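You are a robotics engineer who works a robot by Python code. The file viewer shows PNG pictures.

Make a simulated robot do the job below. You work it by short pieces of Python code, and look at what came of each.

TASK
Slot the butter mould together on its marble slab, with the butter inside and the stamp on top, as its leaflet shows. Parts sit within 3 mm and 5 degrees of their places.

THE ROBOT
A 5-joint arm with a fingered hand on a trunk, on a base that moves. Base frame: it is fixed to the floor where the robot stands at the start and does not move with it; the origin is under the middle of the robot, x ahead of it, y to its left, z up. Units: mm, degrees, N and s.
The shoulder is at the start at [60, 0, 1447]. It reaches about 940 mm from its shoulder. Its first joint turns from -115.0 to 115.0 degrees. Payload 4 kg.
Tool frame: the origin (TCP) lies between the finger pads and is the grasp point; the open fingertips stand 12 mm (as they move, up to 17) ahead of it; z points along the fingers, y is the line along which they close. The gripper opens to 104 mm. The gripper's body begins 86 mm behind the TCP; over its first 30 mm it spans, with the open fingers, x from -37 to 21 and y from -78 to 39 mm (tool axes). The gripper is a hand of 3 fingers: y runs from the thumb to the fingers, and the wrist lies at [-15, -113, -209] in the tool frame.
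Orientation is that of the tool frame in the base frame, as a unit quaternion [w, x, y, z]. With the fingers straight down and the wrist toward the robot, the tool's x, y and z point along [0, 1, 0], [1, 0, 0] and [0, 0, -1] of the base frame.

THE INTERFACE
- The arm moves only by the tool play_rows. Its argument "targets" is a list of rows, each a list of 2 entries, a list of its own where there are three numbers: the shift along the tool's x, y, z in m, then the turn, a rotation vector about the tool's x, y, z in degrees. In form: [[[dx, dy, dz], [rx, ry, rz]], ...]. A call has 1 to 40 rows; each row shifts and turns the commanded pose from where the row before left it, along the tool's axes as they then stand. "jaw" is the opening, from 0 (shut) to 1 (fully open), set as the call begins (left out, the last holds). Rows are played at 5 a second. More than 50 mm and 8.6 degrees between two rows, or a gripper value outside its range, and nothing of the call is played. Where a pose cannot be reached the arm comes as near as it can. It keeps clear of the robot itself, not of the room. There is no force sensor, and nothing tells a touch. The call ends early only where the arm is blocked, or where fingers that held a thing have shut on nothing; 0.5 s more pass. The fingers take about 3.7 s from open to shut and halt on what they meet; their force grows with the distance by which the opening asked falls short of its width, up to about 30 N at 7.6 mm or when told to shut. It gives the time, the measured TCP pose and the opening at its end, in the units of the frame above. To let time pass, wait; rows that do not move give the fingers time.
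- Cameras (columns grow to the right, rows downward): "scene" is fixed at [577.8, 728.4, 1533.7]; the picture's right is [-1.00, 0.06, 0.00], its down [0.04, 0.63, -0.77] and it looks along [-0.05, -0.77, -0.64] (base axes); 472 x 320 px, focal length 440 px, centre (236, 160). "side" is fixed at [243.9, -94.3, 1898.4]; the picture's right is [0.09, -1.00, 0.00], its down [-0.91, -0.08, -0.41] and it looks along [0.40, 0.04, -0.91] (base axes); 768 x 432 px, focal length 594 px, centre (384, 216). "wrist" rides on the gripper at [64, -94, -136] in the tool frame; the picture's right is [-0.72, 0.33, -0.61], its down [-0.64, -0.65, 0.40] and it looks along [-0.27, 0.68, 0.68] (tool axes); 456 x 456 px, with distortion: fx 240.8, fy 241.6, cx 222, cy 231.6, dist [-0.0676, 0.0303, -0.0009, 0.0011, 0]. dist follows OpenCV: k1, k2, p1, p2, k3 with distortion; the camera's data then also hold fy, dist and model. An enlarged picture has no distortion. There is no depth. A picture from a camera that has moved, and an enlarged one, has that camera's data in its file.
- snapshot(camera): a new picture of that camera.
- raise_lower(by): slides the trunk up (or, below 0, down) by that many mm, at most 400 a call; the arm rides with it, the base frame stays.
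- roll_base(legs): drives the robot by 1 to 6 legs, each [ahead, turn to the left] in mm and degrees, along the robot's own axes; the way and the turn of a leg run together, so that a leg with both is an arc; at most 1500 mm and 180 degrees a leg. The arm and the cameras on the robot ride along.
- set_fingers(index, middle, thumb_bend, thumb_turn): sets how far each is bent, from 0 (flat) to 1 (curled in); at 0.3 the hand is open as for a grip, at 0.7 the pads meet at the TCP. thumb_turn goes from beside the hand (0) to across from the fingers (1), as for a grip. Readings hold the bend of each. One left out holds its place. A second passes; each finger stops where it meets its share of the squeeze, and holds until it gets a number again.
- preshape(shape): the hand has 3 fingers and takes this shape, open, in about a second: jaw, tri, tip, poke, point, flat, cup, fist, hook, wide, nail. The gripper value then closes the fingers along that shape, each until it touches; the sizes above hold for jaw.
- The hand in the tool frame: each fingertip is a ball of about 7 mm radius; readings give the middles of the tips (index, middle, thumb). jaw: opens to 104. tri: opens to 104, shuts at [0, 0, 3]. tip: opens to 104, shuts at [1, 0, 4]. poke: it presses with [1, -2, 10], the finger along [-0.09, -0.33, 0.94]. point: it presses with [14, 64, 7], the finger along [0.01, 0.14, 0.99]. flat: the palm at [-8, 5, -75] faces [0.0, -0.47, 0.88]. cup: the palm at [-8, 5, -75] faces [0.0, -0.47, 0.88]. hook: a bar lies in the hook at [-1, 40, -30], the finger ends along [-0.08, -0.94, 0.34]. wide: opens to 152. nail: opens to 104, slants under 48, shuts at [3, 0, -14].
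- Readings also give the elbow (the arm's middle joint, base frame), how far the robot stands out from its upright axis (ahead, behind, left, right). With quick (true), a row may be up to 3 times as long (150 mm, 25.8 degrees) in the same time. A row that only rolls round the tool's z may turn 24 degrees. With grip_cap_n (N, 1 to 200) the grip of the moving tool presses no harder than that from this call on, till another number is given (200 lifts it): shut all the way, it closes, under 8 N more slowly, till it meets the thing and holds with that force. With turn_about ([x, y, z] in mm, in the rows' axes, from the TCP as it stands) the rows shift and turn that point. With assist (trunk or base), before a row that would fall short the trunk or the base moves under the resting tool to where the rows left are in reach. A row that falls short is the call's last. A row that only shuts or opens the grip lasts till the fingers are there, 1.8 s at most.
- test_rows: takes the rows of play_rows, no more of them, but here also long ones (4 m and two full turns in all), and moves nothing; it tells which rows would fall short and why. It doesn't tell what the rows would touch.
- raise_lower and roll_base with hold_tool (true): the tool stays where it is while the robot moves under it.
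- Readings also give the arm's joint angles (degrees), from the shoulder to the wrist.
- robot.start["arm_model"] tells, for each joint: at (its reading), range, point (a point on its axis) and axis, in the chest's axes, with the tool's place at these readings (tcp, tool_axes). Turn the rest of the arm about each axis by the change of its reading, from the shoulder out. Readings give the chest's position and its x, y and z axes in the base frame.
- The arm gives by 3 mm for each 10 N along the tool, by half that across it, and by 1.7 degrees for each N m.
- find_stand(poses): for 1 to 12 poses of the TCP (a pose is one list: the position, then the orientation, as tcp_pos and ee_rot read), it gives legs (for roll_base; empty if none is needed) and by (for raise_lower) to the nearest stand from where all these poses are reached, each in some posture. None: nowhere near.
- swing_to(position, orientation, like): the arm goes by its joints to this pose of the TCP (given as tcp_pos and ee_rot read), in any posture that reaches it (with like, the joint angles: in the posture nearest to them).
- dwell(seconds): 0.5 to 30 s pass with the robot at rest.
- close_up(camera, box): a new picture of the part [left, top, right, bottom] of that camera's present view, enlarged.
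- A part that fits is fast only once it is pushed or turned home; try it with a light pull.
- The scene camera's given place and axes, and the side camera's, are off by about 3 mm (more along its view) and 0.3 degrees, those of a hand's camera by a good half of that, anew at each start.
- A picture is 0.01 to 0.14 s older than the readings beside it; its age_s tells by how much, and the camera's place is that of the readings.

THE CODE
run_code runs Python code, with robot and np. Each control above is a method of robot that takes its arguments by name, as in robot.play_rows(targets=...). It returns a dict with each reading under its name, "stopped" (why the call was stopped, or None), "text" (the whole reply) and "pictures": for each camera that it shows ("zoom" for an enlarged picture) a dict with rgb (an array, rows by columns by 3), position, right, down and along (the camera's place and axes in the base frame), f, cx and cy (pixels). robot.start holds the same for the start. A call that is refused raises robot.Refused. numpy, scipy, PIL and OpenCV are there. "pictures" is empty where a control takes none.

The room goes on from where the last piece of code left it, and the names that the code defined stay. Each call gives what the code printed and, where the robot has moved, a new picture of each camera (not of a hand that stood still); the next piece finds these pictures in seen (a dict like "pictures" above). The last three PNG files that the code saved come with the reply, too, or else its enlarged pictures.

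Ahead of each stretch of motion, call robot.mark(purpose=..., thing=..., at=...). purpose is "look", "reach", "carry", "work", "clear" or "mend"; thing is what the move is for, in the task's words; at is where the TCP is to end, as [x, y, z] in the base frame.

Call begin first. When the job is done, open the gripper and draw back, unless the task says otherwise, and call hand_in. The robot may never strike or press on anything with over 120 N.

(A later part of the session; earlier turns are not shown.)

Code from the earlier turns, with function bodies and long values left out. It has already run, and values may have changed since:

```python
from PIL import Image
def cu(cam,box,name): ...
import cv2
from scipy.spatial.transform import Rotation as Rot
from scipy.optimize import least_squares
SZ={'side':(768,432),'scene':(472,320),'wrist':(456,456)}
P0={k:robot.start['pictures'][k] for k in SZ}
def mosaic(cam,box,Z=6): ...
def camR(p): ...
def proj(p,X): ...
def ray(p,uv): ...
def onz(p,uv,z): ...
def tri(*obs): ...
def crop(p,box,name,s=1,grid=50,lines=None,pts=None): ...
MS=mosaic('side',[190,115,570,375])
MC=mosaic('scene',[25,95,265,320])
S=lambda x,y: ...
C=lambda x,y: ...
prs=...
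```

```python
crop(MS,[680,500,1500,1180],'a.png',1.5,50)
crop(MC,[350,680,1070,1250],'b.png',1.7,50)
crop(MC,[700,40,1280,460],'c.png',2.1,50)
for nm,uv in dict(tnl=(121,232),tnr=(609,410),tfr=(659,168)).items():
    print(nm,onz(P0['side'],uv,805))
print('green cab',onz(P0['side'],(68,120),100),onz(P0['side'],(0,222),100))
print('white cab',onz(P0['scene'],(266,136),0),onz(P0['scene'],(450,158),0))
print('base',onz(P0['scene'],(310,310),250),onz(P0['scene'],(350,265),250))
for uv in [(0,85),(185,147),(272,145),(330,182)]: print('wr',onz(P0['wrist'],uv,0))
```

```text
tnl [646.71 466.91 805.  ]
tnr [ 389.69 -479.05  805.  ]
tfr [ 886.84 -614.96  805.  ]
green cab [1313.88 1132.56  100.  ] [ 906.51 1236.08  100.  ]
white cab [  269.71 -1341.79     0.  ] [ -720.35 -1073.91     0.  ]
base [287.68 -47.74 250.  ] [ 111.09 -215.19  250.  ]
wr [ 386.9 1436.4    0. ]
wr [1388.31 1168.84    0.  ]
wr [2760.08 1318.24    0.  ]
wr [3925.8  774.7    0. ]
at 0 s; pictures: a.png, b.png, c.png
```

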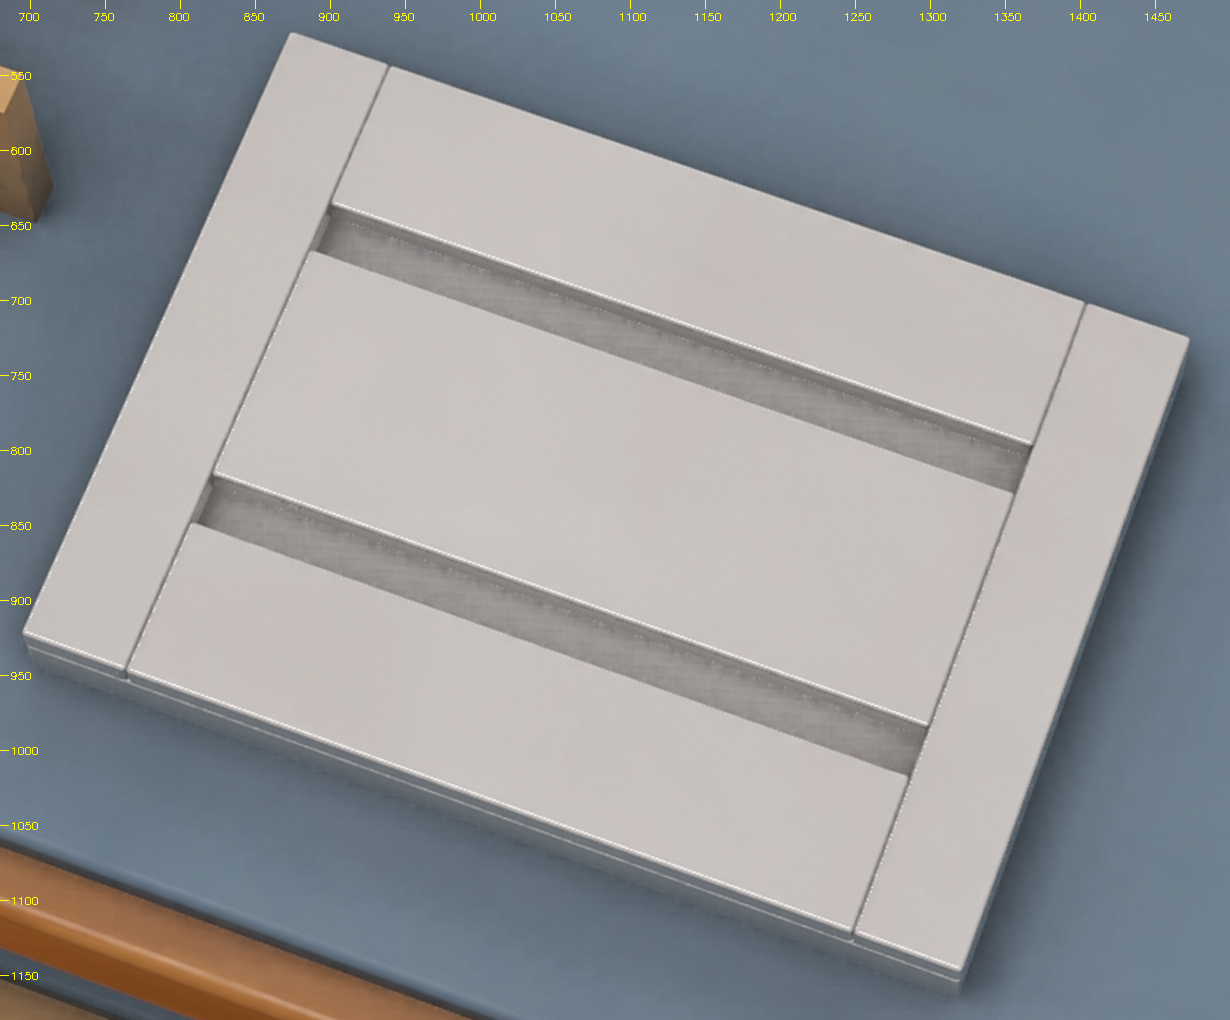

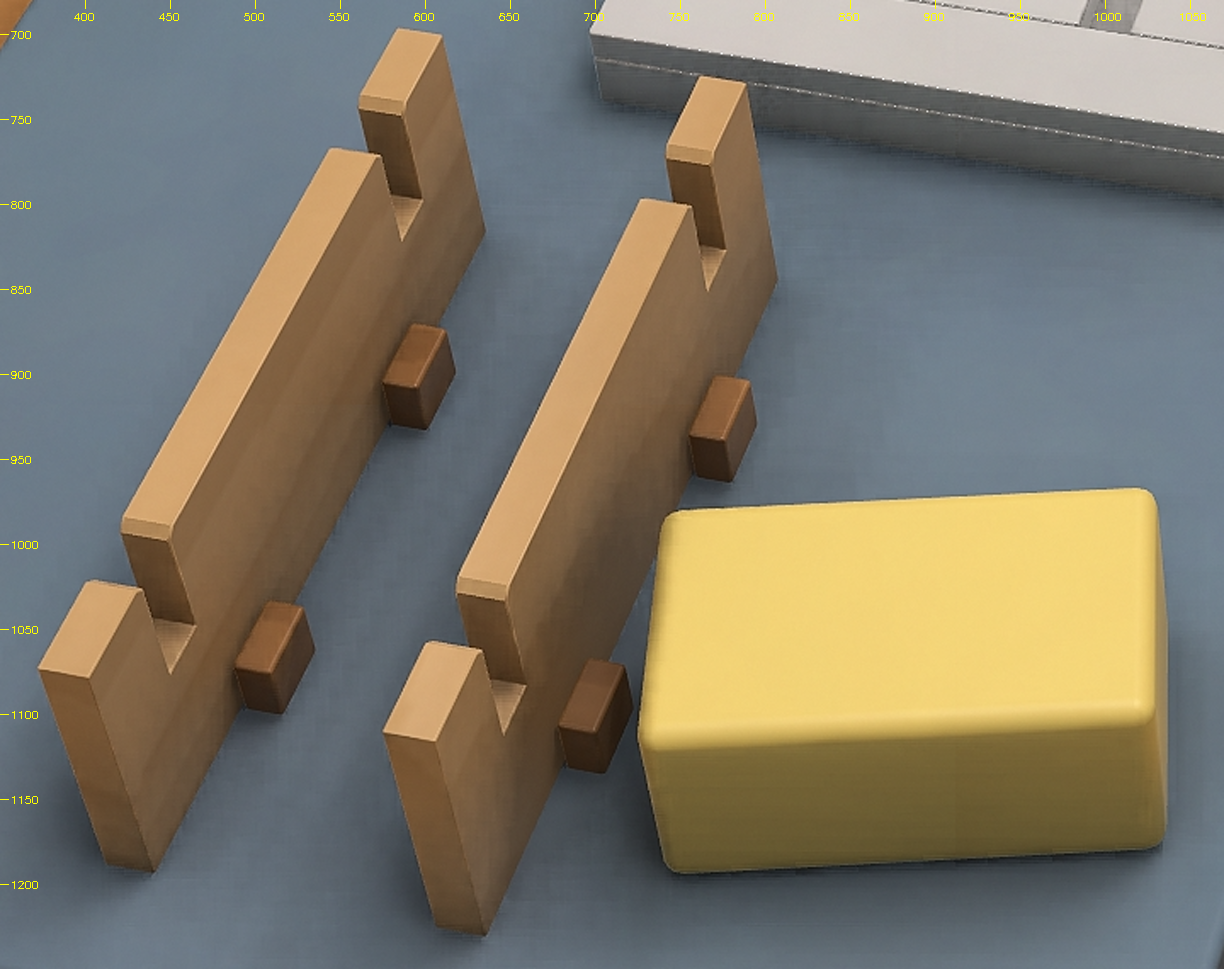

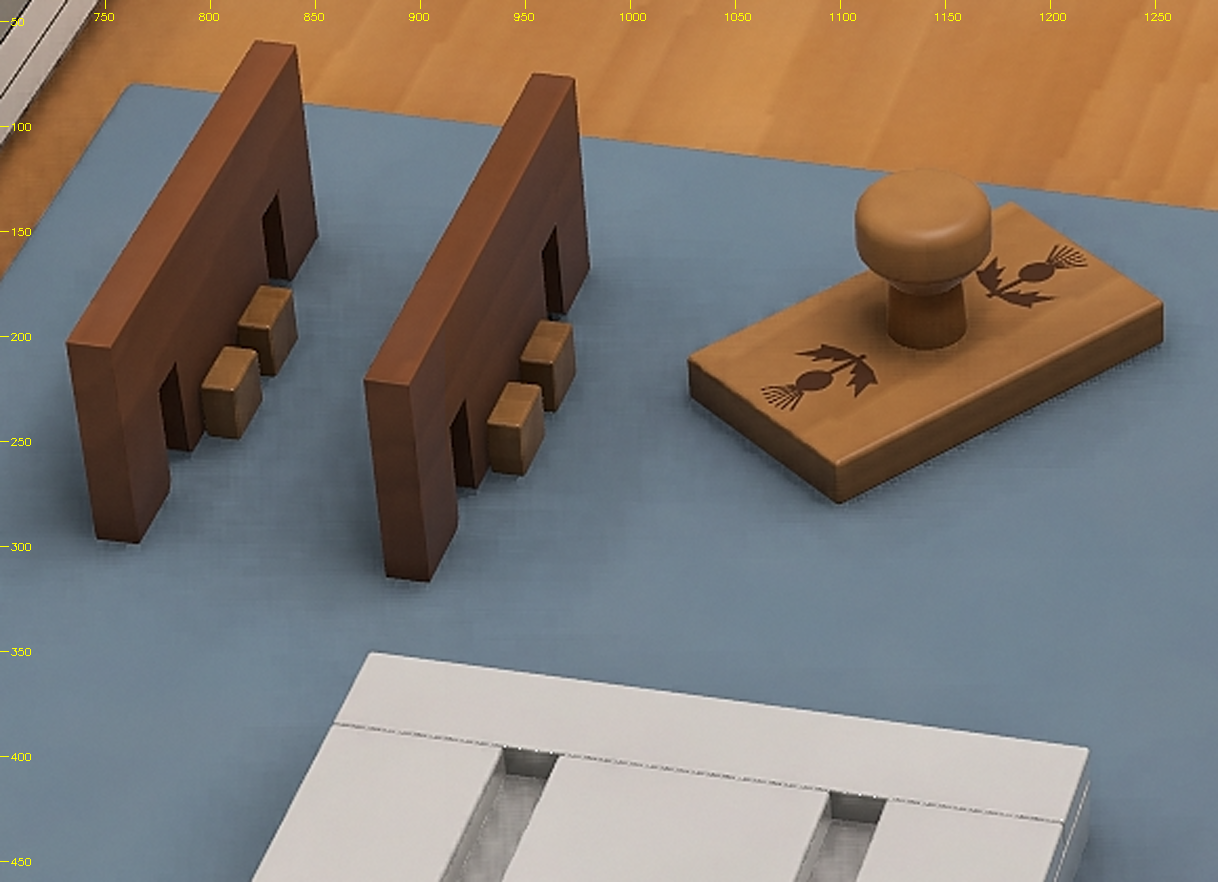

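```python
def Rz(d): return Rot.from_euler('z',d,degrees=True).as_matrix()
def Rv(v): return Rot.from_rotvec(np.radians(np.array(v,float))).as_matrix()
def boxE(x0,x1,y0,y1,z0,z1,bottom=True,vert=True):
    c=[(x0,y0),(x1,y0),(x1,y1),(x0,y1)];E=[]
    for i in range(4):
        a,b=c[i],c[(i+1)%4]
        E.append([(*a,z1),(*b,z1)])
        if bottom:E.append([(*a,z0),(*b,z0)])
        if vert:E.append([(*a,z0),(*a,z1)])
    return E
def prism(poly,t):
    E=[]
    for i in range(len(poly)):
        a,b=poly[i],poly[(i+1)%len(poly)]
        for s in(-t/2,t/2):E.append([(a[0],s,a[1]),(b[0],s,b[1])])
        E.append([(a[0],-t/2,a[1]),(a[0],t/2,a[1])])
    return E
def geom(kind,q):
    if kind=='slab':
        L,W,H,gl,gw,gs=q['sL']/2,q['sW']/2,q['sH'],q['gL']/2,q['gW']/2,q['gS']/2
        E=boxE(-L,L,-W,W,0,H,bottom=False,vert=False)
        for s in(-1,1):E+=boxE(-gl,gl,s*gs-gw,s*gs+gw,0,H,False,False)
        B=[(-L,L,-W,W,0,H-8),(-L,-gl,-W,W,0,H),(gl,L,-W,W,0,H),(-L,L,-W,-gs-gw,0,H),(-L,L,gs+gw,W,0,H),(-L,L,-gs+gw,gs-gw,0,H)]
    if kind=='L':
        L,H,t,n,w,d,c=q['lL']/2,q['lH'],q['lT'],q['lS']/2,q['lN']/2,q['lD'],q['lC']
        h=[(L,0),(L,H),(n+w+c,H),(n+w,H-c),(n+w,H-d),(n-w,H-d),(n-w,H-c),(n-w-c,H)]
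        E=prism(h+[(-x,z) for x,z in h[::-1]],t)
        B=[(-L,L,-t/2,t/2,0,H-d),(n+w,L,-t/2,t/2,0,H-c),(-L,-n-w,-t/2,t/2,0,H-c),(-n+w,n-w,-t/2,t/2,0,H-c),(n+w+c,L,-t/2,t/2,0,H),(-L,-n-w-c,-t/2,t/2,0,H),(-n+w+c,n-w-c,-t/2,t/2,0,H)]
    if kind=='E':
        L,H,t,n,w,d,c=q['eL']/2,q['eH'],q['eT'],q['eS']/2,q['eN']/2,q['eD'],q['lC']
        h=[(n-w-c,0),(n-w,c),(n-w,d),(n+w,d),(n+w,c),(n+w+c,0),(L,0),(L,H)]
        E=prism(h+[(-x,z) for x,z in h[::-1]],t)
        B=[(-L,L,-t/2,t/2,d,H),(n+w,L,-t/2,t/2,c,H),(-L,-n-w,-t/2,t/2,c,H),(-n+w,n-w,-t/2,t/2,c,H),(n+w+c,L,-t/2,t/2,0,H),(-L,-n-w-c,-t/2,t/2,0,H),(-n+w+c,n-w-c,-t/2,t/2,0,H)]
    if kind=='stamp':
        L,W,H=q['tL']/2,q['tW']/2,q['tH']
        E=boxE(-L,L,-W,W,0,H);B=[(-L,L,-W,W,0,H),(-16,16,-16,16,26,44)]
    if kind=='butter':
        L,W,H=q['bL']/2,q['bW']/2,q['bH']
        E=boxE(-L,L,-W,W,0,H);B=[(-L,L,-W,W,0,H)]
    return np.array(E,float),np.array(B,float)
KIND=lambda n:{'s':'slab','L':'L','E':'E','T':'stamp','B':'butter'}[n[0]]
def pose(n,q):
    return np.array([q[n+'.x'],q[n+'.y'],q['z0']+q[n+'.z']]),Rz(q[n+'.a'])@Rv([q[n+'.rx'],q[n+'.ry'],0])
def setobj(q,n,x,y,a,z=0,rx=0,ry=0):
    q.update({n+'.x':x,n+'.y':y,n+'.a':a,n+'.z':z,n+'.rx':rx,n+'.ry':ry})
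def wedges(n,q,campos=None):
    E,B=geom(KIND(n),q);p,R=pose(n,q)
    if KIND(n)=='butter' and campos is not None:
        # silhouette lines of a rounded box
        r=q['bR'];L,W,H=q['bL']/2-r,q['bW']/2-r,q['bH']
        E=np.array(boxE(-L,L,-W,W,r,H-r),float);c=(campos-p)@R;cen=np.array([0,0,H/2])
        for e in E:
            m=e.mean(0);nn=np.cross(e[1]-e[0],m-c);nn/=np.linalg.norm(nn)
            if nn@np.sign(np.round(m-cen,6))<0:nn=-nn
            e+=r*nn
    return E@R.T+p
def butter_sil(n,q,campos):
    p,R=pose(n,q);c=(campos-p)@R;E,_=geom('butter',q);cen=np.array([0,0,q['bH']/2]);out=[]
    for e in E:
        m=e.mean(0);s=np.sign(np.round(m-cen,6));v=((c-m)*s)[s!=0]
        out.append(v[0]*v[1]<0)
    return out
def cam(p,q):
    c=dict(p);n=p['cam'];R=camR(p)
    dp=np.array([q[n+'.p%d'%i] for i in range(3)]);dr=np.array([q[n+'.r%d'%i] for i in range(3)])
    pos=np.array(p['position'],float)+R@dp;R=R@Rv(dr)
    if 'shot' in p:
        s=p['shot'];d=np.array([q.get(s+'.p%d'%i,0) for i in range(3)]);rr=Rv([q.get(s+'.r%d'%i,0) for i in range(3)])
        pos=p['tcp']+rr@(pos-p['tcp'])+d;R=rr@R
    c['position']=pos;c['right'],c['down'],c['along']=R.T
    return c
def occluded(o,X,boxes,sh=0.25):
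    occ=np.zeros(len(X),bool)
    for (p,R,B) in boxes:
        ol=(o-p)@R;d=(X-p)@R-ol;d[np.abs(d)<1e-9]=1e-9
        for b in B:
            lo=b[0::2]+sh;hi=b[1::2]-sh
            t0=(lo-ol)/d;t1=(hi-ol)/d
            tn=np.minimum(t0,t1).max(1);tf=np.maximum(t0,t1).min(1)
            occ|=(tn<tf)&(tn<1)&(tf>0)
    return occ
def holders(n,q):
    p,R=pose(n,q);xs=(-33,33) if n[0]=='L' else (-12,12)
    return (p,R,np.array([(x-9,x+9,-15,15,-1,16) for x in xs],float))
from scipy.ndimage import map_coordinates,gaussian_filter1d
def find(p,q,names,occn=None,rng=5,step=6,thr=3,mask=None,minlen=10):
    c=cam(p,q);out=[]
    if 'lab' not in p:p['lab']=p['rgb'].astype(np.float32)
    img=p['lab'];H,W=img.shape[:2]
    occn=names if occn is None else occn
    boxes=[(*pose(n,q),geom(KIND(n),q)[1]) for n in occn]+[holders(n,q) for n in('LA','LB','EA','EB')if False]
    for n in('LA','LB','EA','EB'):
        pp,R,B=holders(n,q);B1=B.copy();B1[:,3]=-4;B2=B.copy();B2[:,2]=4;boxes.append((pp,R,np.vstack([B1,B2])))
    ts=np.arange(-rng-2,rng+2.01,0.25)
    if mask is None:mask=p.get('mask')
    for n in names:
        E=wedges(n,q,c['position'])
        bx=boxes
        if KIND(n)=='butter':
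            sil=butter_sil(n,q,c['position']);bx=[b for b,m in zip(boxes,list(occn)+[0]*4) if m!=n]
        for i,e in enumerate(E):
            if KIND(n)=='butter' and not sil[i]:continue
            if min((e-c['position'])@c['along'])<20:continue
            uv=proj(c,e);ln=np.linalg.norm(uv[1]-uv[0])
            if ln<minlen:continue
            k=min(max(1,int((ln-6)/step)),60);s=(3+(np.arange(k)+.5)*(ln-6)/k)/ln
            X=e[0]+s[:,None]*(e[1]-e[0]);ok=~occluded(c['position'],X,bx)
            U=proj(c,X);m=rng+4
            ok&=(U[:,0]>m)&(U[:,0]<W-m)&(U[:,1]>m)&(U[:,1]<H-m)
            U=U[ok]
            if mask is not None and len(U):U=U[~mask[U[:,1].astype(int),U[:,0].astype(int)]]
            if not len(U):continue
            d=(uv[1]-uv[0])/ln;nn=np.array([-d[1],d[0]])
            G=U[:,None,None,:]+ts[None,:,None,None]*nn+np.arange(-2,3)[None,None,:,None]*d-0.5
            pr=np.stack([map_coordinates(img[...,ch],[G[...,1],G[...,0]],order=1).mean(2) for ch in range(3)],-1)
            g=np.linalg.norm(gaussian_filter1d(pr,3,axis=1,order=1),axis=2)*4
            w=np.exp(-.5*(ts/(rng*.8))**2)
            for u,gg in zip(U,g):
                lm=np.r_[False,(gg[1:-1]>=gg[:-2])&(gg[1:-1]>gg[2:]),False]&(np.abs(ts)<=rng)&(gg>thr)
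                if not lm.any():continue
                j=np.argmax(gg*w*lm);den=gg[j-1]-2*gg[j]+gg[j+1]
                t=ts[j]+.25*.5*(gg[j-1]-gg[j+1])/den
                out.append((n,i,*(u+t*nn)))
    D={}
    for n in names:
        r=[o[1:] for o in out if o[0]==n]
        if r:
            r=np.array(r);idx=r[:,0].astype(int);cnt=np.bincount(idx)[idx]
            D[n]=(idx,r[:,1:],np.sqrt(np.minimum(cnt,6)/cnt))
    return D
def resid(p,D,q,wt=True):
    c=cam(p,q);r=[]
    for n,(idx,U,w) in D.items():
        E=wedges(n,q,c['position']);uv=proj(c,E.reshape(-1,3)).reshape(-1,2,2)[idx]
        d=uv[:,1]-uv[:,0];d/=np.linalg.norm(d,axis=1)[:,None]
        r.append((d[:,0]*(U-uv[:,0])[:,1]-d[:,1]*(U-uv[:,0])[:,0])*(w if wt else 1))
    return np.concatenate(r) if r else np.zeros(0)
def fit(q,free,views,prior={},rngs=(8,5,3),extra=None,verbose=True):
    q=dict(q)
    for rng in rngs:
        Ds=[find(v[0],q,v[1],v[2] if len(v)>2 else None,rng=rng) for v in views]
        def f(x):
            q.update(zip(free,x));r=np.concatenate([resid(v[0],D,q)/v[0].get('sig',.7) for v,D in zip(views,Ds)])
            r=np.sign(r)*np.sqrt(np.log1p(r*r/sc**2))*sc
            pr=[(q[k]-m)/s for k,(m,s) in prior.items() if k in free]
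            return np.concatenate([r,pr,(x-x0)/50,extra(q) if extra else []])
        sc=max(1,rng/2.5);x0=np.array([q[k] for k in free],float)
        s=least_squares(lambda d:f(x0+d-1),np.ones(len(x0)),diff_step=1e-3,max_nfev=12);f(x0+s.x-1)
    sd=np.sqrt(np.diag(np.linalg.inv(s.jac.T@s.jac)))
    if verbose:print('fit n,med px:',[(len(resid(v[0],D,q)),round(float(np.median(np.abs(resid(v[0],D,q,False)))),2)) if D else None for v,D in zip(views,Ds)])
    return q,dict(zip(free,sd))
def overlay(p,q,names,name,box=None,s=1,occn=None):
    c=cam(p,q);Ls=[]
    boxes=[(*pose(n,q),geom(KIND(n),q)[1]) for n in (occn or names)]
    for n in names:
        E=wedges(n,q,c['position']);bx=boxes
        if KIND(n)=='butter':E=E[butter_sil(n,q,c['position'])];bx=[b for b,m in zip(boxes,occn or names) if m!=n]
        for e in E:
            if min((e-c['position'])@c['along'])<20:continue
            k=max(1,int(np.linalg.norm(e[1]-e[0])/4));ss=(np.arange(k)+.5)/k
            X=e[0]+ss[:,None]*(e[1]-e[0]);ok=~occluded(c['position'],X,bx);h=(e[1]-e[0])/k*.22
            Ls+=[(x-h,x+h) for x in X[ok]]
    crop(c,box or [0,0,p['rgb'].shape[1],p['rgb'].shape[0]],name,s,100,lines=Ls)
Q=dict(z0=811,sL=209,sW=149,sH=21.5,gL=162,gW=12,gS=66,lL=159.5,lH=60,lT=9.6,lS=107,lN=12,lD=26,lC=1.5,eL=119,eH=51,eT=9.6,eS=66,eN=12,eD=26,tL=93,tW=53,tH=11,bL=90,bW=50,bH=44,bR=3)
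setobj(Q,'slab',640.4,-36.4,74.7);setobj(Q,'LA',786.7,156.7,74.7);setobj(Q,'LB',724.2,173.7,74.7)
setobj(Q,'EA',728.1,-282.5,74.7);setobj(Q,'EB',665.5,-265.5,74.7);setobj(Q,'T',568.9,-277.2,37.5)
PRI={}
for n,k in(('side',1),('scene',1),('wrist',.6)):
    for i in range(3):
        Q[n+'.p%d'%i]=0;Q[n+'.r%d'%i]=0
        PRI[n+'.p%d'%i]=(0,(2.2 if i<2 else 4)*k);PRI[n+'.r%d'%i]=(0,.2*k)
CK=lambda n:[n+'.%s%d'%(a,i) for a in 'pr' for i in range(3)]
# first: cameras from hand-picked points
keys=CK('side')+CK('scene')
def f(x):
    Q.update(zip(keys,x));cs,cc=cam(MS,Q),cam(MC,Q);r=[]
    for k,(a,b) in prs.items():
        o1,d1=ray(cs,a[1]);o2,d2=ray(cc,b[1]);n=np.cross(d1,d2);r.append((o2-o1)@n/np.linalg.norm(n)/.6)
    return np.r_[r,[Q[k]/PRI[k][1] for k in keys]]
s=least_squares(f,np.zeros(12));print(f(s.x));print(s.x)
cs,cc=cam(MS,Q),cam(MC,Q)
X={k:tri((cs,a[1]),(cc,b[1]))[0] for k,(a,b) in prs.items()}
for n,pre in(('slab','slab'),('LA','LA top'),('LB','LB top'),('EA','EA top'),('EB','EB top')):
    m=np.mean([v for k,v in X.items() if k.startswith(pre)],0);print(n,m);setobj(Q,n,m[0],m[1],74.7)
m=(X['stamp a']+X['stamp c'])/2;setobj(Q,'T',m[0],m[1],37.5);print(m,X['knob'],X['mat far-left'],X['LA bot near-right'])
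bt=[tri((cs,S(*a)[1]),(cc,C(*b)[1])) for a,b in [((152,320),(617,945)),((246,326),(630,833)),((218,486),(875,821)),((120,476),(878,932))]]
print(bt)
```

```text
[-0.26 -1.08 -0.63  0.02  1.2  -1.59  0.16 -1.49  0.23  0.35 -0.5  -0.28 -1.01  0.35  0.63  0.48  0.43 -1.1   1.97 -0.21  0.31 -0.85 -0.06  1.45
  0.02  0.71  0.45 -0.27  0.26 -0.58  0.86 -0.04 -0.05  0.02  0.62  0.42 -0.22  0.05 -0.02  0.07 -0.42  0.47 -0.46]
[-0.08 -0.11  0.08  0.12  0.08 -0.04  0.1  -0.04  0.29 -0.08  0.09 -0.09]
slab [641.14 -37.21 830.96]
LA [787.58 156.06 869.63]
LB [724.91 173.11 869.8 ]
EA [ 729.09 -283.78  860.8 ]
EB [ 666.31 -266.7   860.72]
[ 569.52 -278.36  820.42] [ 569.9  -278.33  852.57] [931.72 225.09 808.35] [762.16  80.54 809.96]
[(array([708.76, 240.94, 854.13]), [0.6119265558807505, 0.6119265558805936]), (array([709.45, 190.17, 853.  ]), [0.0912719302384204, 0.09127193023865685]), (array([617.71, 189.11, 851.48]), [0.08130714189373085, 0.08130714189380313]), (array([616.97, 240.57, 854.09]), [0.7140816523979048, 0.7140816523978682])]
at 0 s; pictures: none, as the robot has not moved
```

```python
setobj(Q,'B',663.2,215.2,0.5);Q.update(z0=809.5,bL=92,bW=52,bH=44)
ALL=['slab','LA','LB','EA','EB','T','B']
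DIM=['z0','sL','sW','sH','gL','gW','gS','lL','lH','lT','lS','lN','lD','eL','eH','eT','eS','eN','eD','tL','tW','tH','bL','bW','bH']
PK=lambda n,full=False:[n+'.'+k for k in (['x','y','a','z','rx','ry'] if full else 'xya')]
free=CK('side')+CK('scene')+DIM+sum([PK(n) for n in ALL],[])
import time;t=time.time()
Q,sd=fit(Q,free,[(MS,ALL),(MC,ALL)],PRI,rngs=(8,5,3,2))
print(time.time()-t)
def show(q,sd):print('  '.join('%s=%.2f(%.2f)'%(k,q[k],sd[k]) for k in sd))
show(Q,sd)
overlay(MS,Q,ALL,'a.png',[150,200,1500,1200],1)
overlay(MC,Q,ALL,'b.png',[340,30,1300,1260],1)
overlay(MS,Q,ALL,'c.png',[1550,480,2150,1320],1.2)
```

```text
fit n,med px: [(1806, 0.15), (1542, 0.13)]
4.953051805496216
side.p0=-4.44(2.08)  side.p1=2.19(1.73)  side.p2=-3.12(3.01)  side.r0=0.05(0.05)  side.r1=0.55(0.04)  side.r2=0.54(0.07)  scene.p0=-3.94(1.74)  scene.p1=-0.73(2.10)  scene.p2=4.18(2.86)  scene.r0=0.10(0.02)  scene.r1=0.58(0.06)  scene.r2=0.38(0.06)  z0=812.49(3.42)  sL=209.21(0.85)  sW=149.34(0.61)  sH=21.16(0.15)  gL=162.48(0.66)  gW=11.80(0.09)  gS=66.84(0.28)  lL=159.30(0.64)  lH=59.22(0.26)  lT=9.78(0.05)  lS=106.75(0.43)  lN=11.01(0.07)  lD=26.97(0.14)  eL=119.64(0.49)  eH=51.29(0.23)  eT=9.79(0.07)  eS=66.84(0.28)  eN=11.43(0.09)  eD=25.86(0.18)  tL=92.96(0.39)  tW=53.02(0.24)  tH=11.07(0.14)  bL=92.42(0.38)  bW=52.41(0.23)  bH=43.13(0.26)  slab.x=636.58(1.92)  slab.y=-41.56(2.14)  slab.a=73.97(0.08)  LA.x=784.72(2.14)  LA.y=149.29(1.93)  LA.a=73.99(0.08)  LB.x=722.41(1.99)  LB.y=167.21(1.90)  LB.a=74.00(0.08)  EA.x=721.26(2.21)  EA.y=-289.24(2.78)  EA.a=74.03(0.09)  EB.x=658.89(2.08)  EB.y=-271.27(2.72)  EB.a=74.00(0.09)  T.x=562.28(1.98)  T.y=-282.03(2.75)  T.a=36.82(0.12)  B.x=661.74(1.87)  B.y=210.36(1.88)  B.a=-0.71(0.12)
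at 0 s; pictures: a.png, b.png, c.png
```

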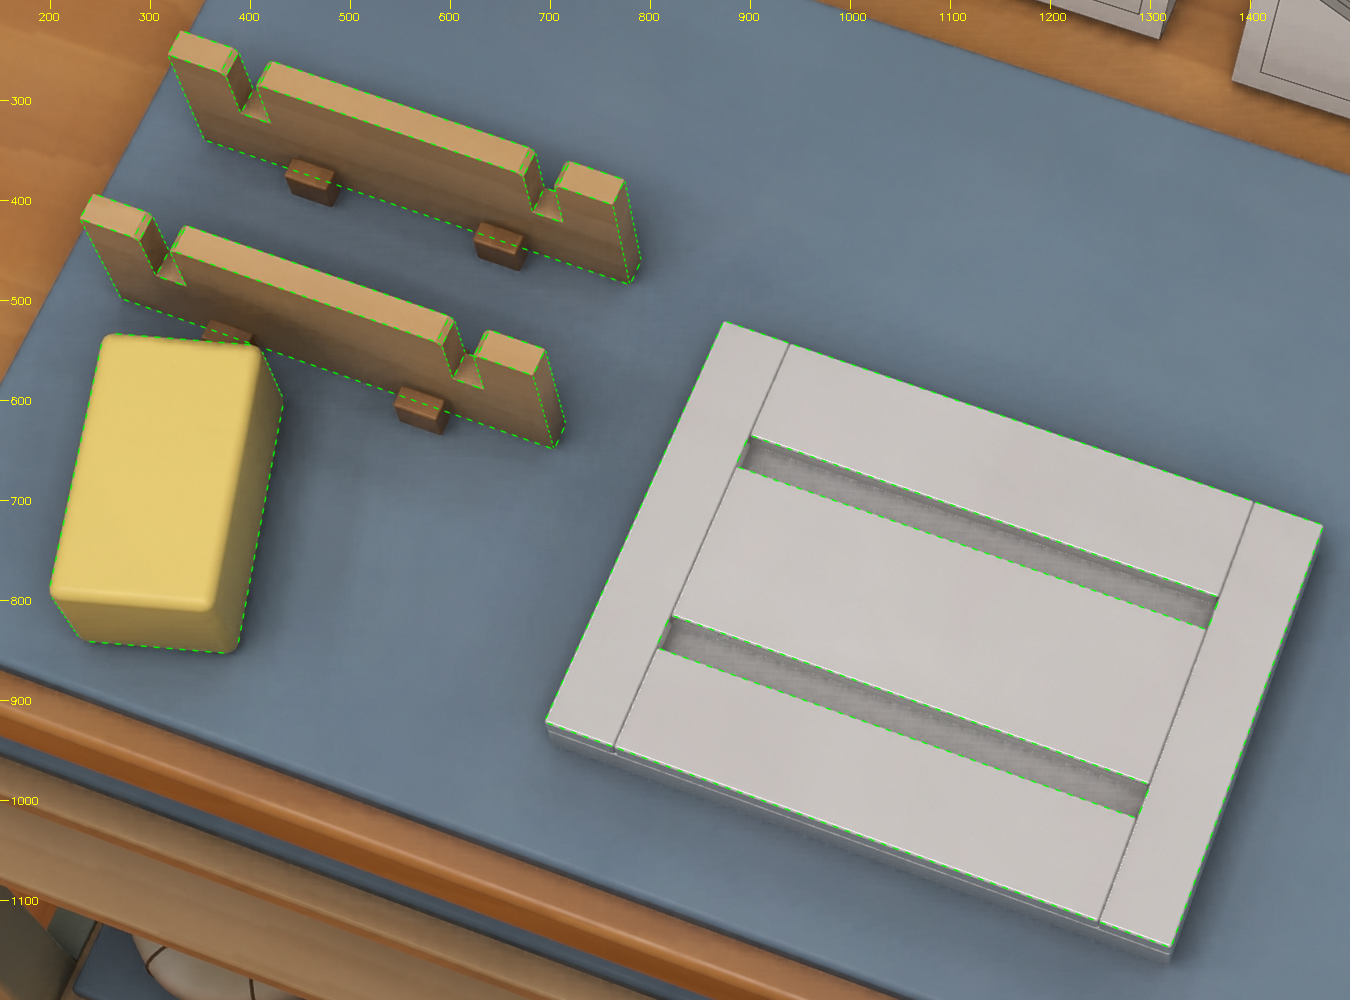

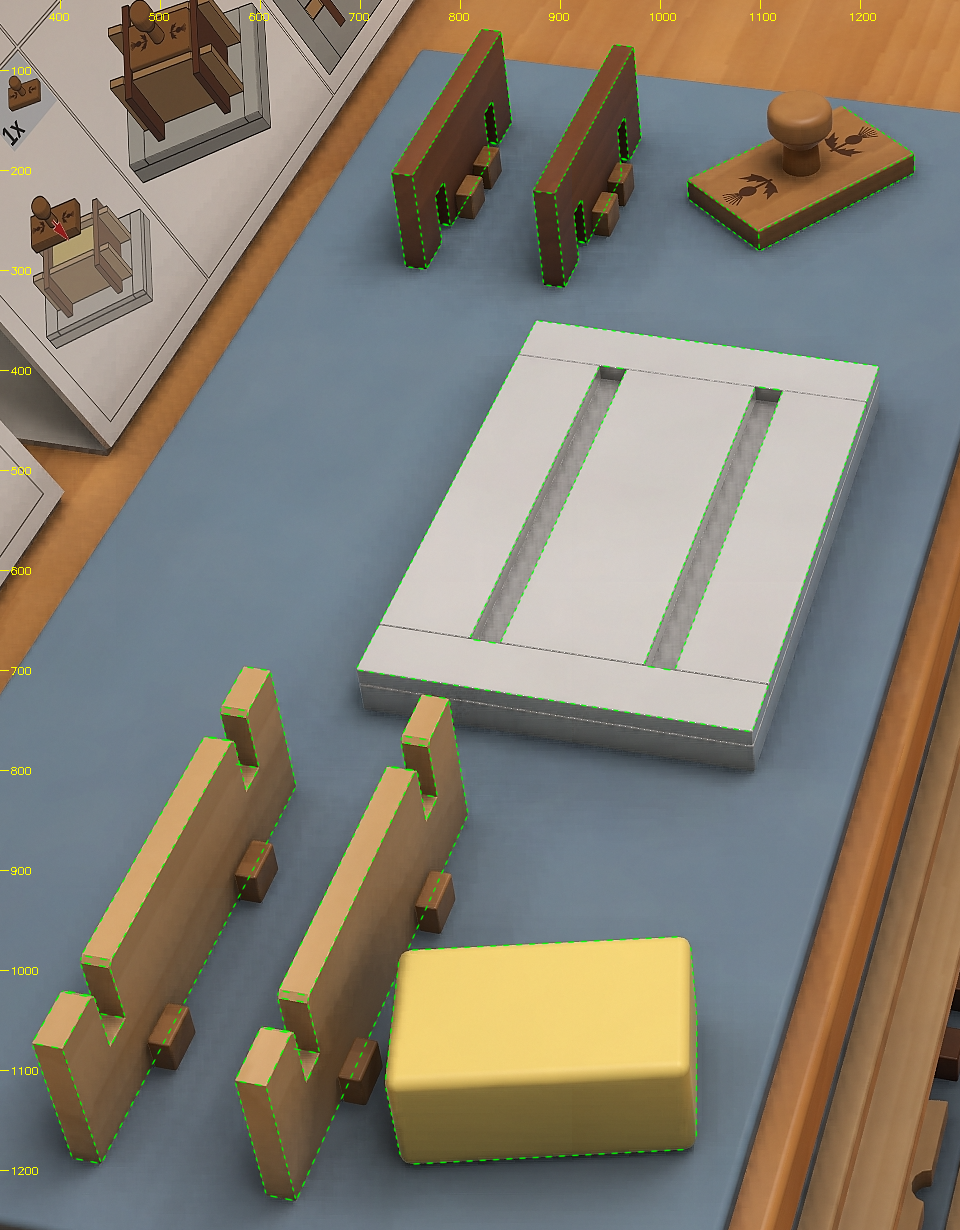

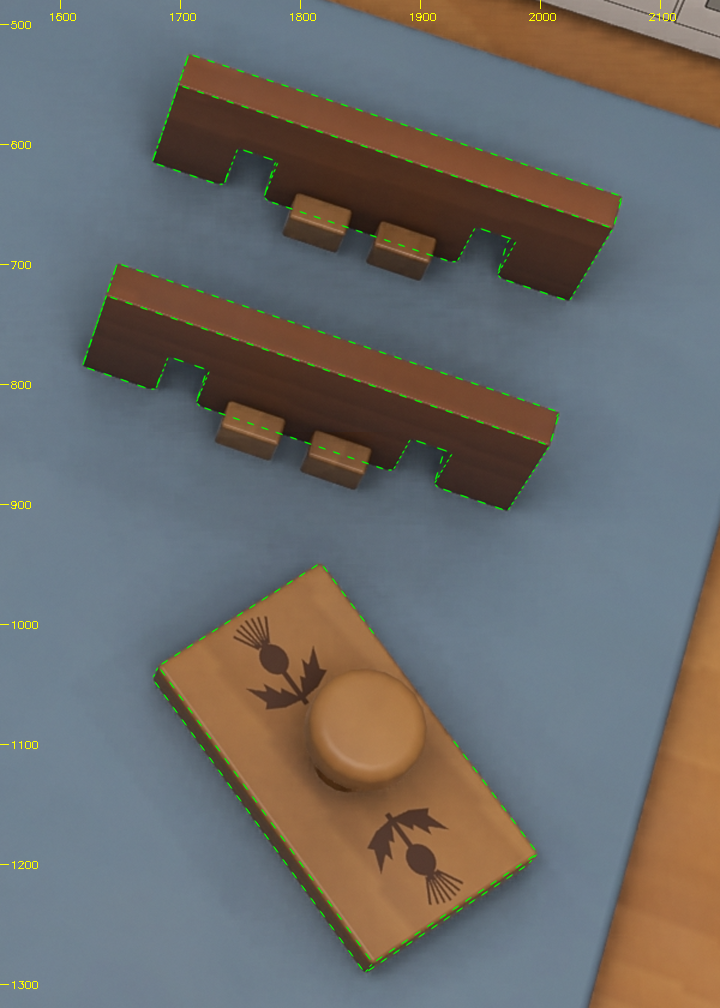

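```python
for box in ([0,0,456,456],[228,228,456,456],[270,290,436,456]):
    p=robot.close_up(camera='wrist',box=box)['pictures']['zoom']; print({k:v for k,v in p.items() if k!='rgb'},p['rgb'].shape)
p['cam']='wrist'
overlay(p,Q,ALL,'a.png',None,2)
r=robot.snapshot(camera='wrist');print(r['text']);print(r.keys())
```

```text
{'position': array([ 161.4,  168.9, 1154.7]), 'right': array([ 0.68, -0.41,  0.61]), 'down': array([-0.18, -0.9 , -0.41]), 'along': array([ 0.71,  0.17, -0.68]), 'f': 231.9, 'cx': 222.5, 'cy': 231.0, 'age_s': 0.036} (456, 456, 3)
{'position': array([ 161.4,  168.9, 1154.7]), 'right': array([ 0.68, -0.41,  0.61]), 'down': array([-0.18, -0.9 , -0.41]), 'along': array([ 0.71,  0.17, -0.68]), 'f': 464.4, 'cx': -11.6, 'cy': 6.9, 'age_s': 0.036} (456, 456, 3)
{'position': array([ 161.4,  168.9, 1154.7]), 'right': array([ 0.68, -0.41,  0.61]), 'down': array([-0.18, -0.9 , -0.41]), 'along': array([ 0.71,  0.17, -0.68]), 'f': 630.5, 'cx': -125.6, 'cy': -153.6, 'age_s': 0.036} (456, 456, 3)
taken
dict_keys(['stopped', 'text', 'taken', 'pictures'])
at 0 s; pictures: a.png
```

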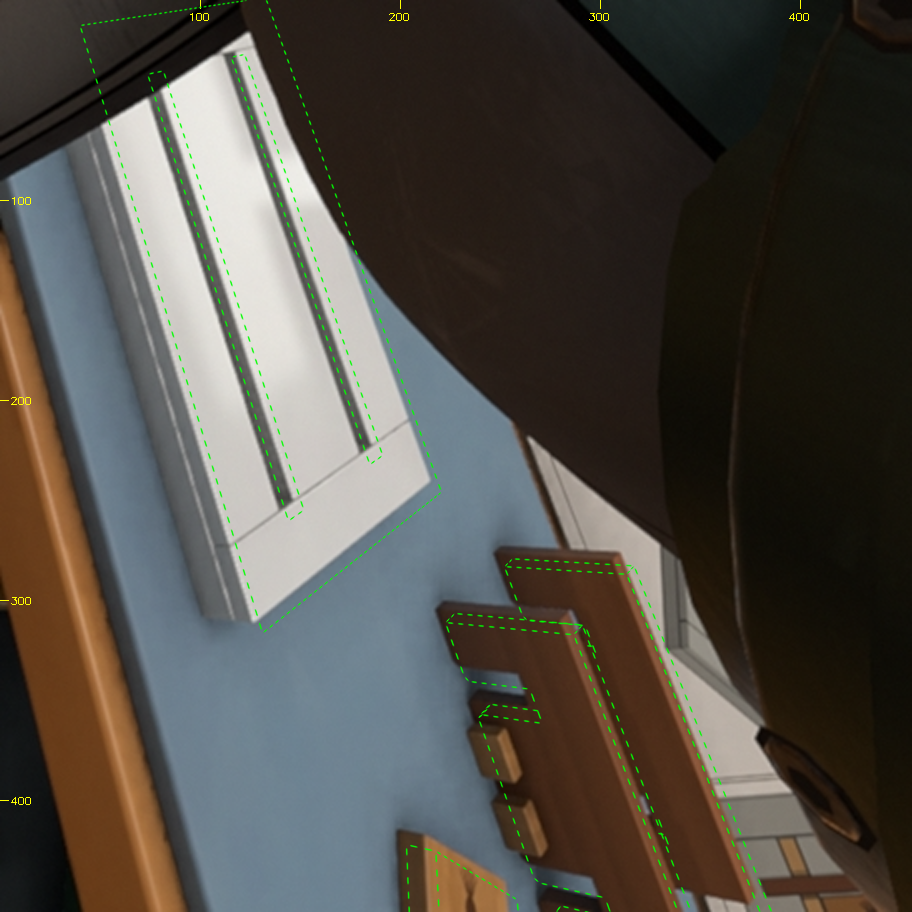

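```python
H0=mosaic('scene',[335,50,472,215]);crop(H0,[0,0,822,990],'a.png',1,100)
B0=mosaic('scene',[280,230,472,320],4);crop(B0,[0,0,768,360],'b.png',1,100)
def qR(q): return Rot.from_quat([q[1],q[2],q[3],q[0]]).as_matrix()
def Rq(R): x=Rot.from_matrix(R).as_quat(); return [float(x[3]),*map(float,x[:3])]
R0=np.array([[0,1,0],[1,0,0],[0,0,-1.]]).T
AX=np.array([0,np.sin(np.radians(37)),np.cos(np.radians(37))]);WR=np.array([0,-114,-209.1])
def Rtool(az,pitch,roll): return Rz(az)@Rv([0,pitch-143,0])@R0@Rv(AX*roll)
st=robot.start
j=st['arm_model']['at']
print(Rtool(-j[0],j[1]+j[3]+j[5],j[6]).T.round(4).tolist(),st['arm_model']['tool_axes'],qR(st['ee_rot']).T.round(4).tolist(),sep='\n')
Rt=qR(st['ee_rot']);pw=P0['wrist']
print((pw['position']-st['tcp_pos'])@Rt,(Rt.T@camR(pw)).T.round(4).tolist())
tips=np.array(st['fingertips'])@Rt.T+st['tcp_pos']
crop(cam(H0,Q),[50,550,550,990],'c.png',2,100,pts=tips)
print(robot.test_rows(targets=[[[0.005,0,0],[0,0,0]],[[0.005,0,0],[0,0,0]],[[0.01,0,0],[0,0,0]],[[0.02,0,0],[0,0,0]]]))
```

```text
[[-0.5679, 0.8231, 0.0059], [0.8231, 0.5679, -0.0], [-0.0034, 0.0048, -1.0]]
[[-0.5679, 0.8231, 0.006], [0.8231, 0.5679, 0.0001], [-0.0033, 0.005, -1.0]]
[[-0.5673, 0.8235, 0.0045], [0.8235, 0.5673, -0.0001], [-0.0026, 0.0036, -1.0]]
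[  64.33  -95.15 -136.11] [[-0.7201, 0.326, -0.6125], [-0.64, -0.653, 0.4049], [-0.268, 0.6836, 0.6789]]
{'stopped': None, 'text': "would fall short: row 2, 3, 4 (row 2: the arm would meet the robot's body; short by 5.0 mm and 0.0 degrees; no clear posture reaches the last pose from here; it does with the tool turned by [-17.0, 25.0, 0.0] degrees about the base axes; with assist the robot looks for a place from which the rows are in reach)\nfingertips at the last pose, as now bent (base frame): [[298.0, 241.0, 1017.0], [308.0, 228.0, 1016.0], [205.0, 170.0, 1018.0]]", 'would fall short': "row 2, 3, 4 (row 2: the arm would meet the robot's body; short by 5.0 mm and 0.0 degrees; no clear posture reaches the last pose from here; it does with the tool turned by [-17.0, 25.0, 0.0] degrees about the base axes; with assist the robot looks for a place from which the rows are in reach)", 'fingertips at the last pose, as now bent (base frame)': [[298.0, 241.0, 1017.0], [308.0, 228.0, 1016.0], [205.0, 170.0, 1018.0]], 'pictures': {}}
at 0 s; pictures: scene, wrist, side, a.png, b.png, c.png
```

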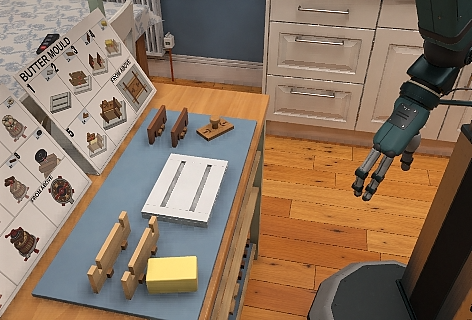

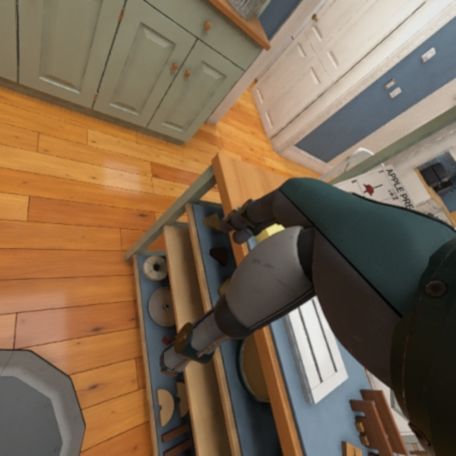

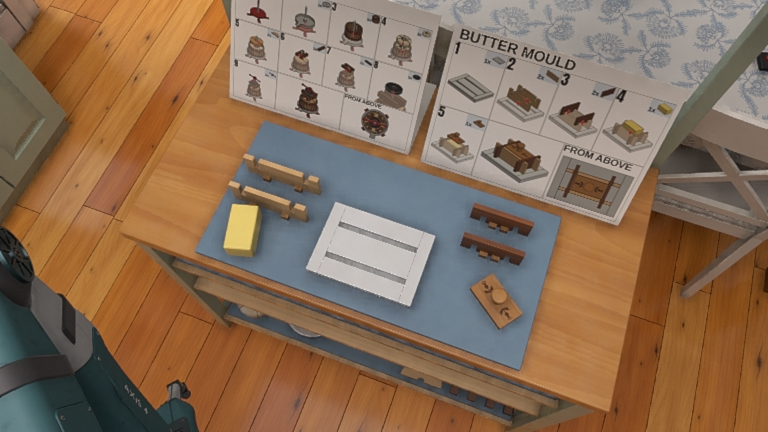

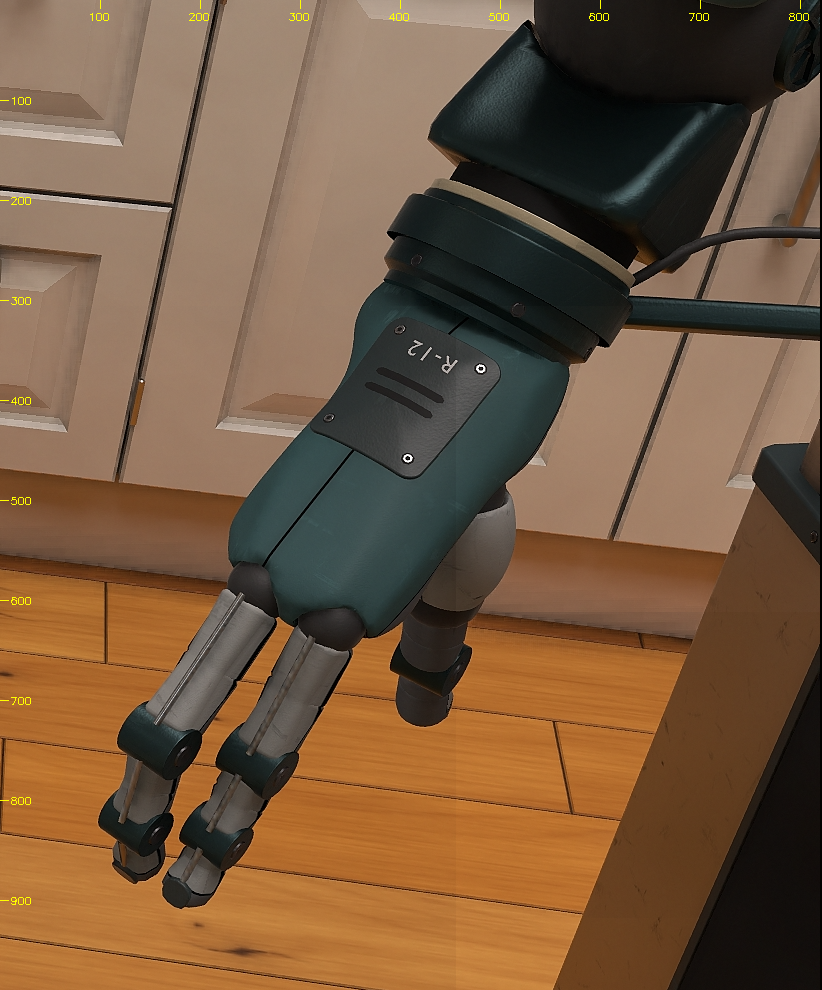

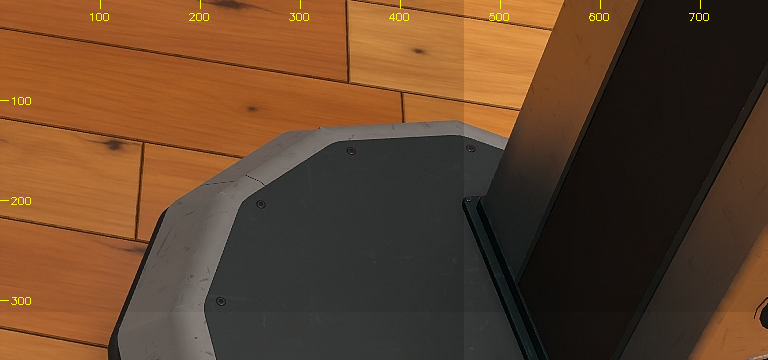

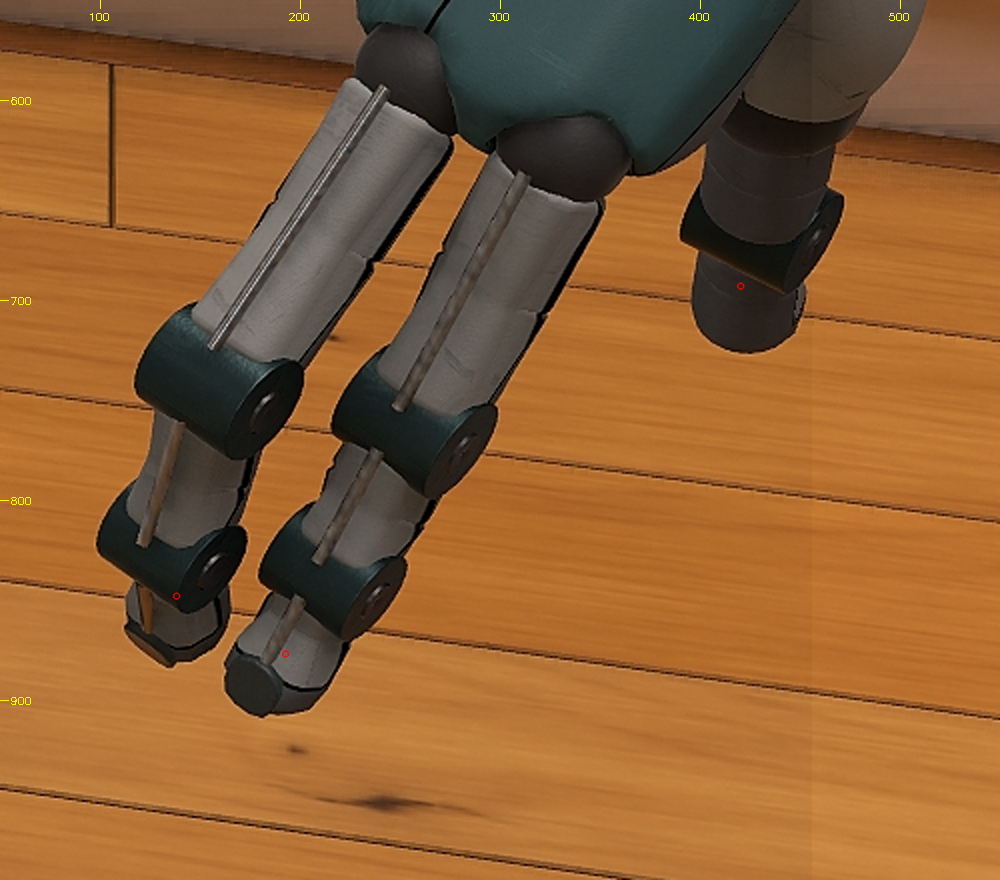

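```python
for n,k in(('side',1),('scene',1),('wrist',.55)):
    for i in range(3):
        PRI[n+'.p%d'%i]=(0,(3 if i<2 else 5)*k);PRI[n+'.r%d'%i]=(0,.3*k)
NS=[0]
def newshot():
    NS[0]+=1;s='sh%d'%NS[0]
    for i in range(3):
        Q[s+'.p%d'%i]=0;Q[s+'.r%d'%i]=0;PRI[s+'.p%d'%i]=(0,.7);PRI[s+'.r%d'%i]=(0,.15)
    return s
def wmosaic(r,box=(0,0,456,456),Z=4):
    # undistorted wrist mosaic with its own pinhole data
    f=232.*Z;l,t,rr,b=box;W,H=int((rr-l)*Z),int((b-t)*Z);cx,cy=(222.5-l)*Z,(231-t)*Z
    acc=np.zeros((H,W,3),np.float32);wt=np.zeros((H,W),np.float32);w=456/Z
    nx=max(1,int(np.ceil((rr-l-w)/(w*.85)))+1);ny=max(1,int(np.ceil((b-t-w)/(w*.85)))+1)
    ramp=np.minimum(np.minimum(np.arange(456),455-np.arange(456))/30,1)**2;ww=np.outer(ramp,ramp).astype(np.float32)
    for y in np.linspace(t,b-w,ny):
        for x in np.linspace(l,rr-w,nx):
            p=robot.close_up(camera='wrist',box=[float(x),float(y),float(x+w),float(y+w)])['pictures']['zoom'];k=f/p['f']
            M=np.array([[k,0,cx-.5-k*(p['cx']-.5)],[0,k,cy-.5-k*(p['cy']-.5)]])
            a=cv2.warpAffine(ww,M,(W,H));acc+=cv2.warpAffine(p['rgb'].astype(np.float32),M,(W,H),flags=cv2.INTER_CUBIC,borderMode=cv2.BORDER_REPLICATE)*a[...,None];wt+=a
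    o={k:v for k,v in p.items() if k!='rgb'};o.update(f=f,cx=cx,cy=cy,cam='wrist',tcp=np.array(r['tcp_pos'],float),Rt=qR(r['ee_rot']),shot=newshot())
    o['rgb']=np.clip(acc/np.maximum(wt,1e-9)[...,None],0,255).astype(np.uint8)
    return o
def setmask(p,polys):
    m=np.zeros(p['rgb'].shape[:2],np.uint8)
    for pl in polys:cv2.fillPoly(m,[np.array(pl,np.int32)],1)
    p['mask']=m>0
W0=wmosaic(st)
crop(W0,[550,700,1150,1600],'a.png',1.2,100,pts=np.array(st['fingertips'])@Rt.T+W0['position']-Rt@np.array([64,-94,-136]))
overlay(W0,Q,ALL,'b.png',[800,700,1824,1824],1)
HS=mosaic('side',[140,365,260,432]);crop(cam(HS,Q),[0,0,500,400],'c.png',2,50,pts=tips)
```

```text
at 0 s; pictures: a.png, b.png, c.png
```

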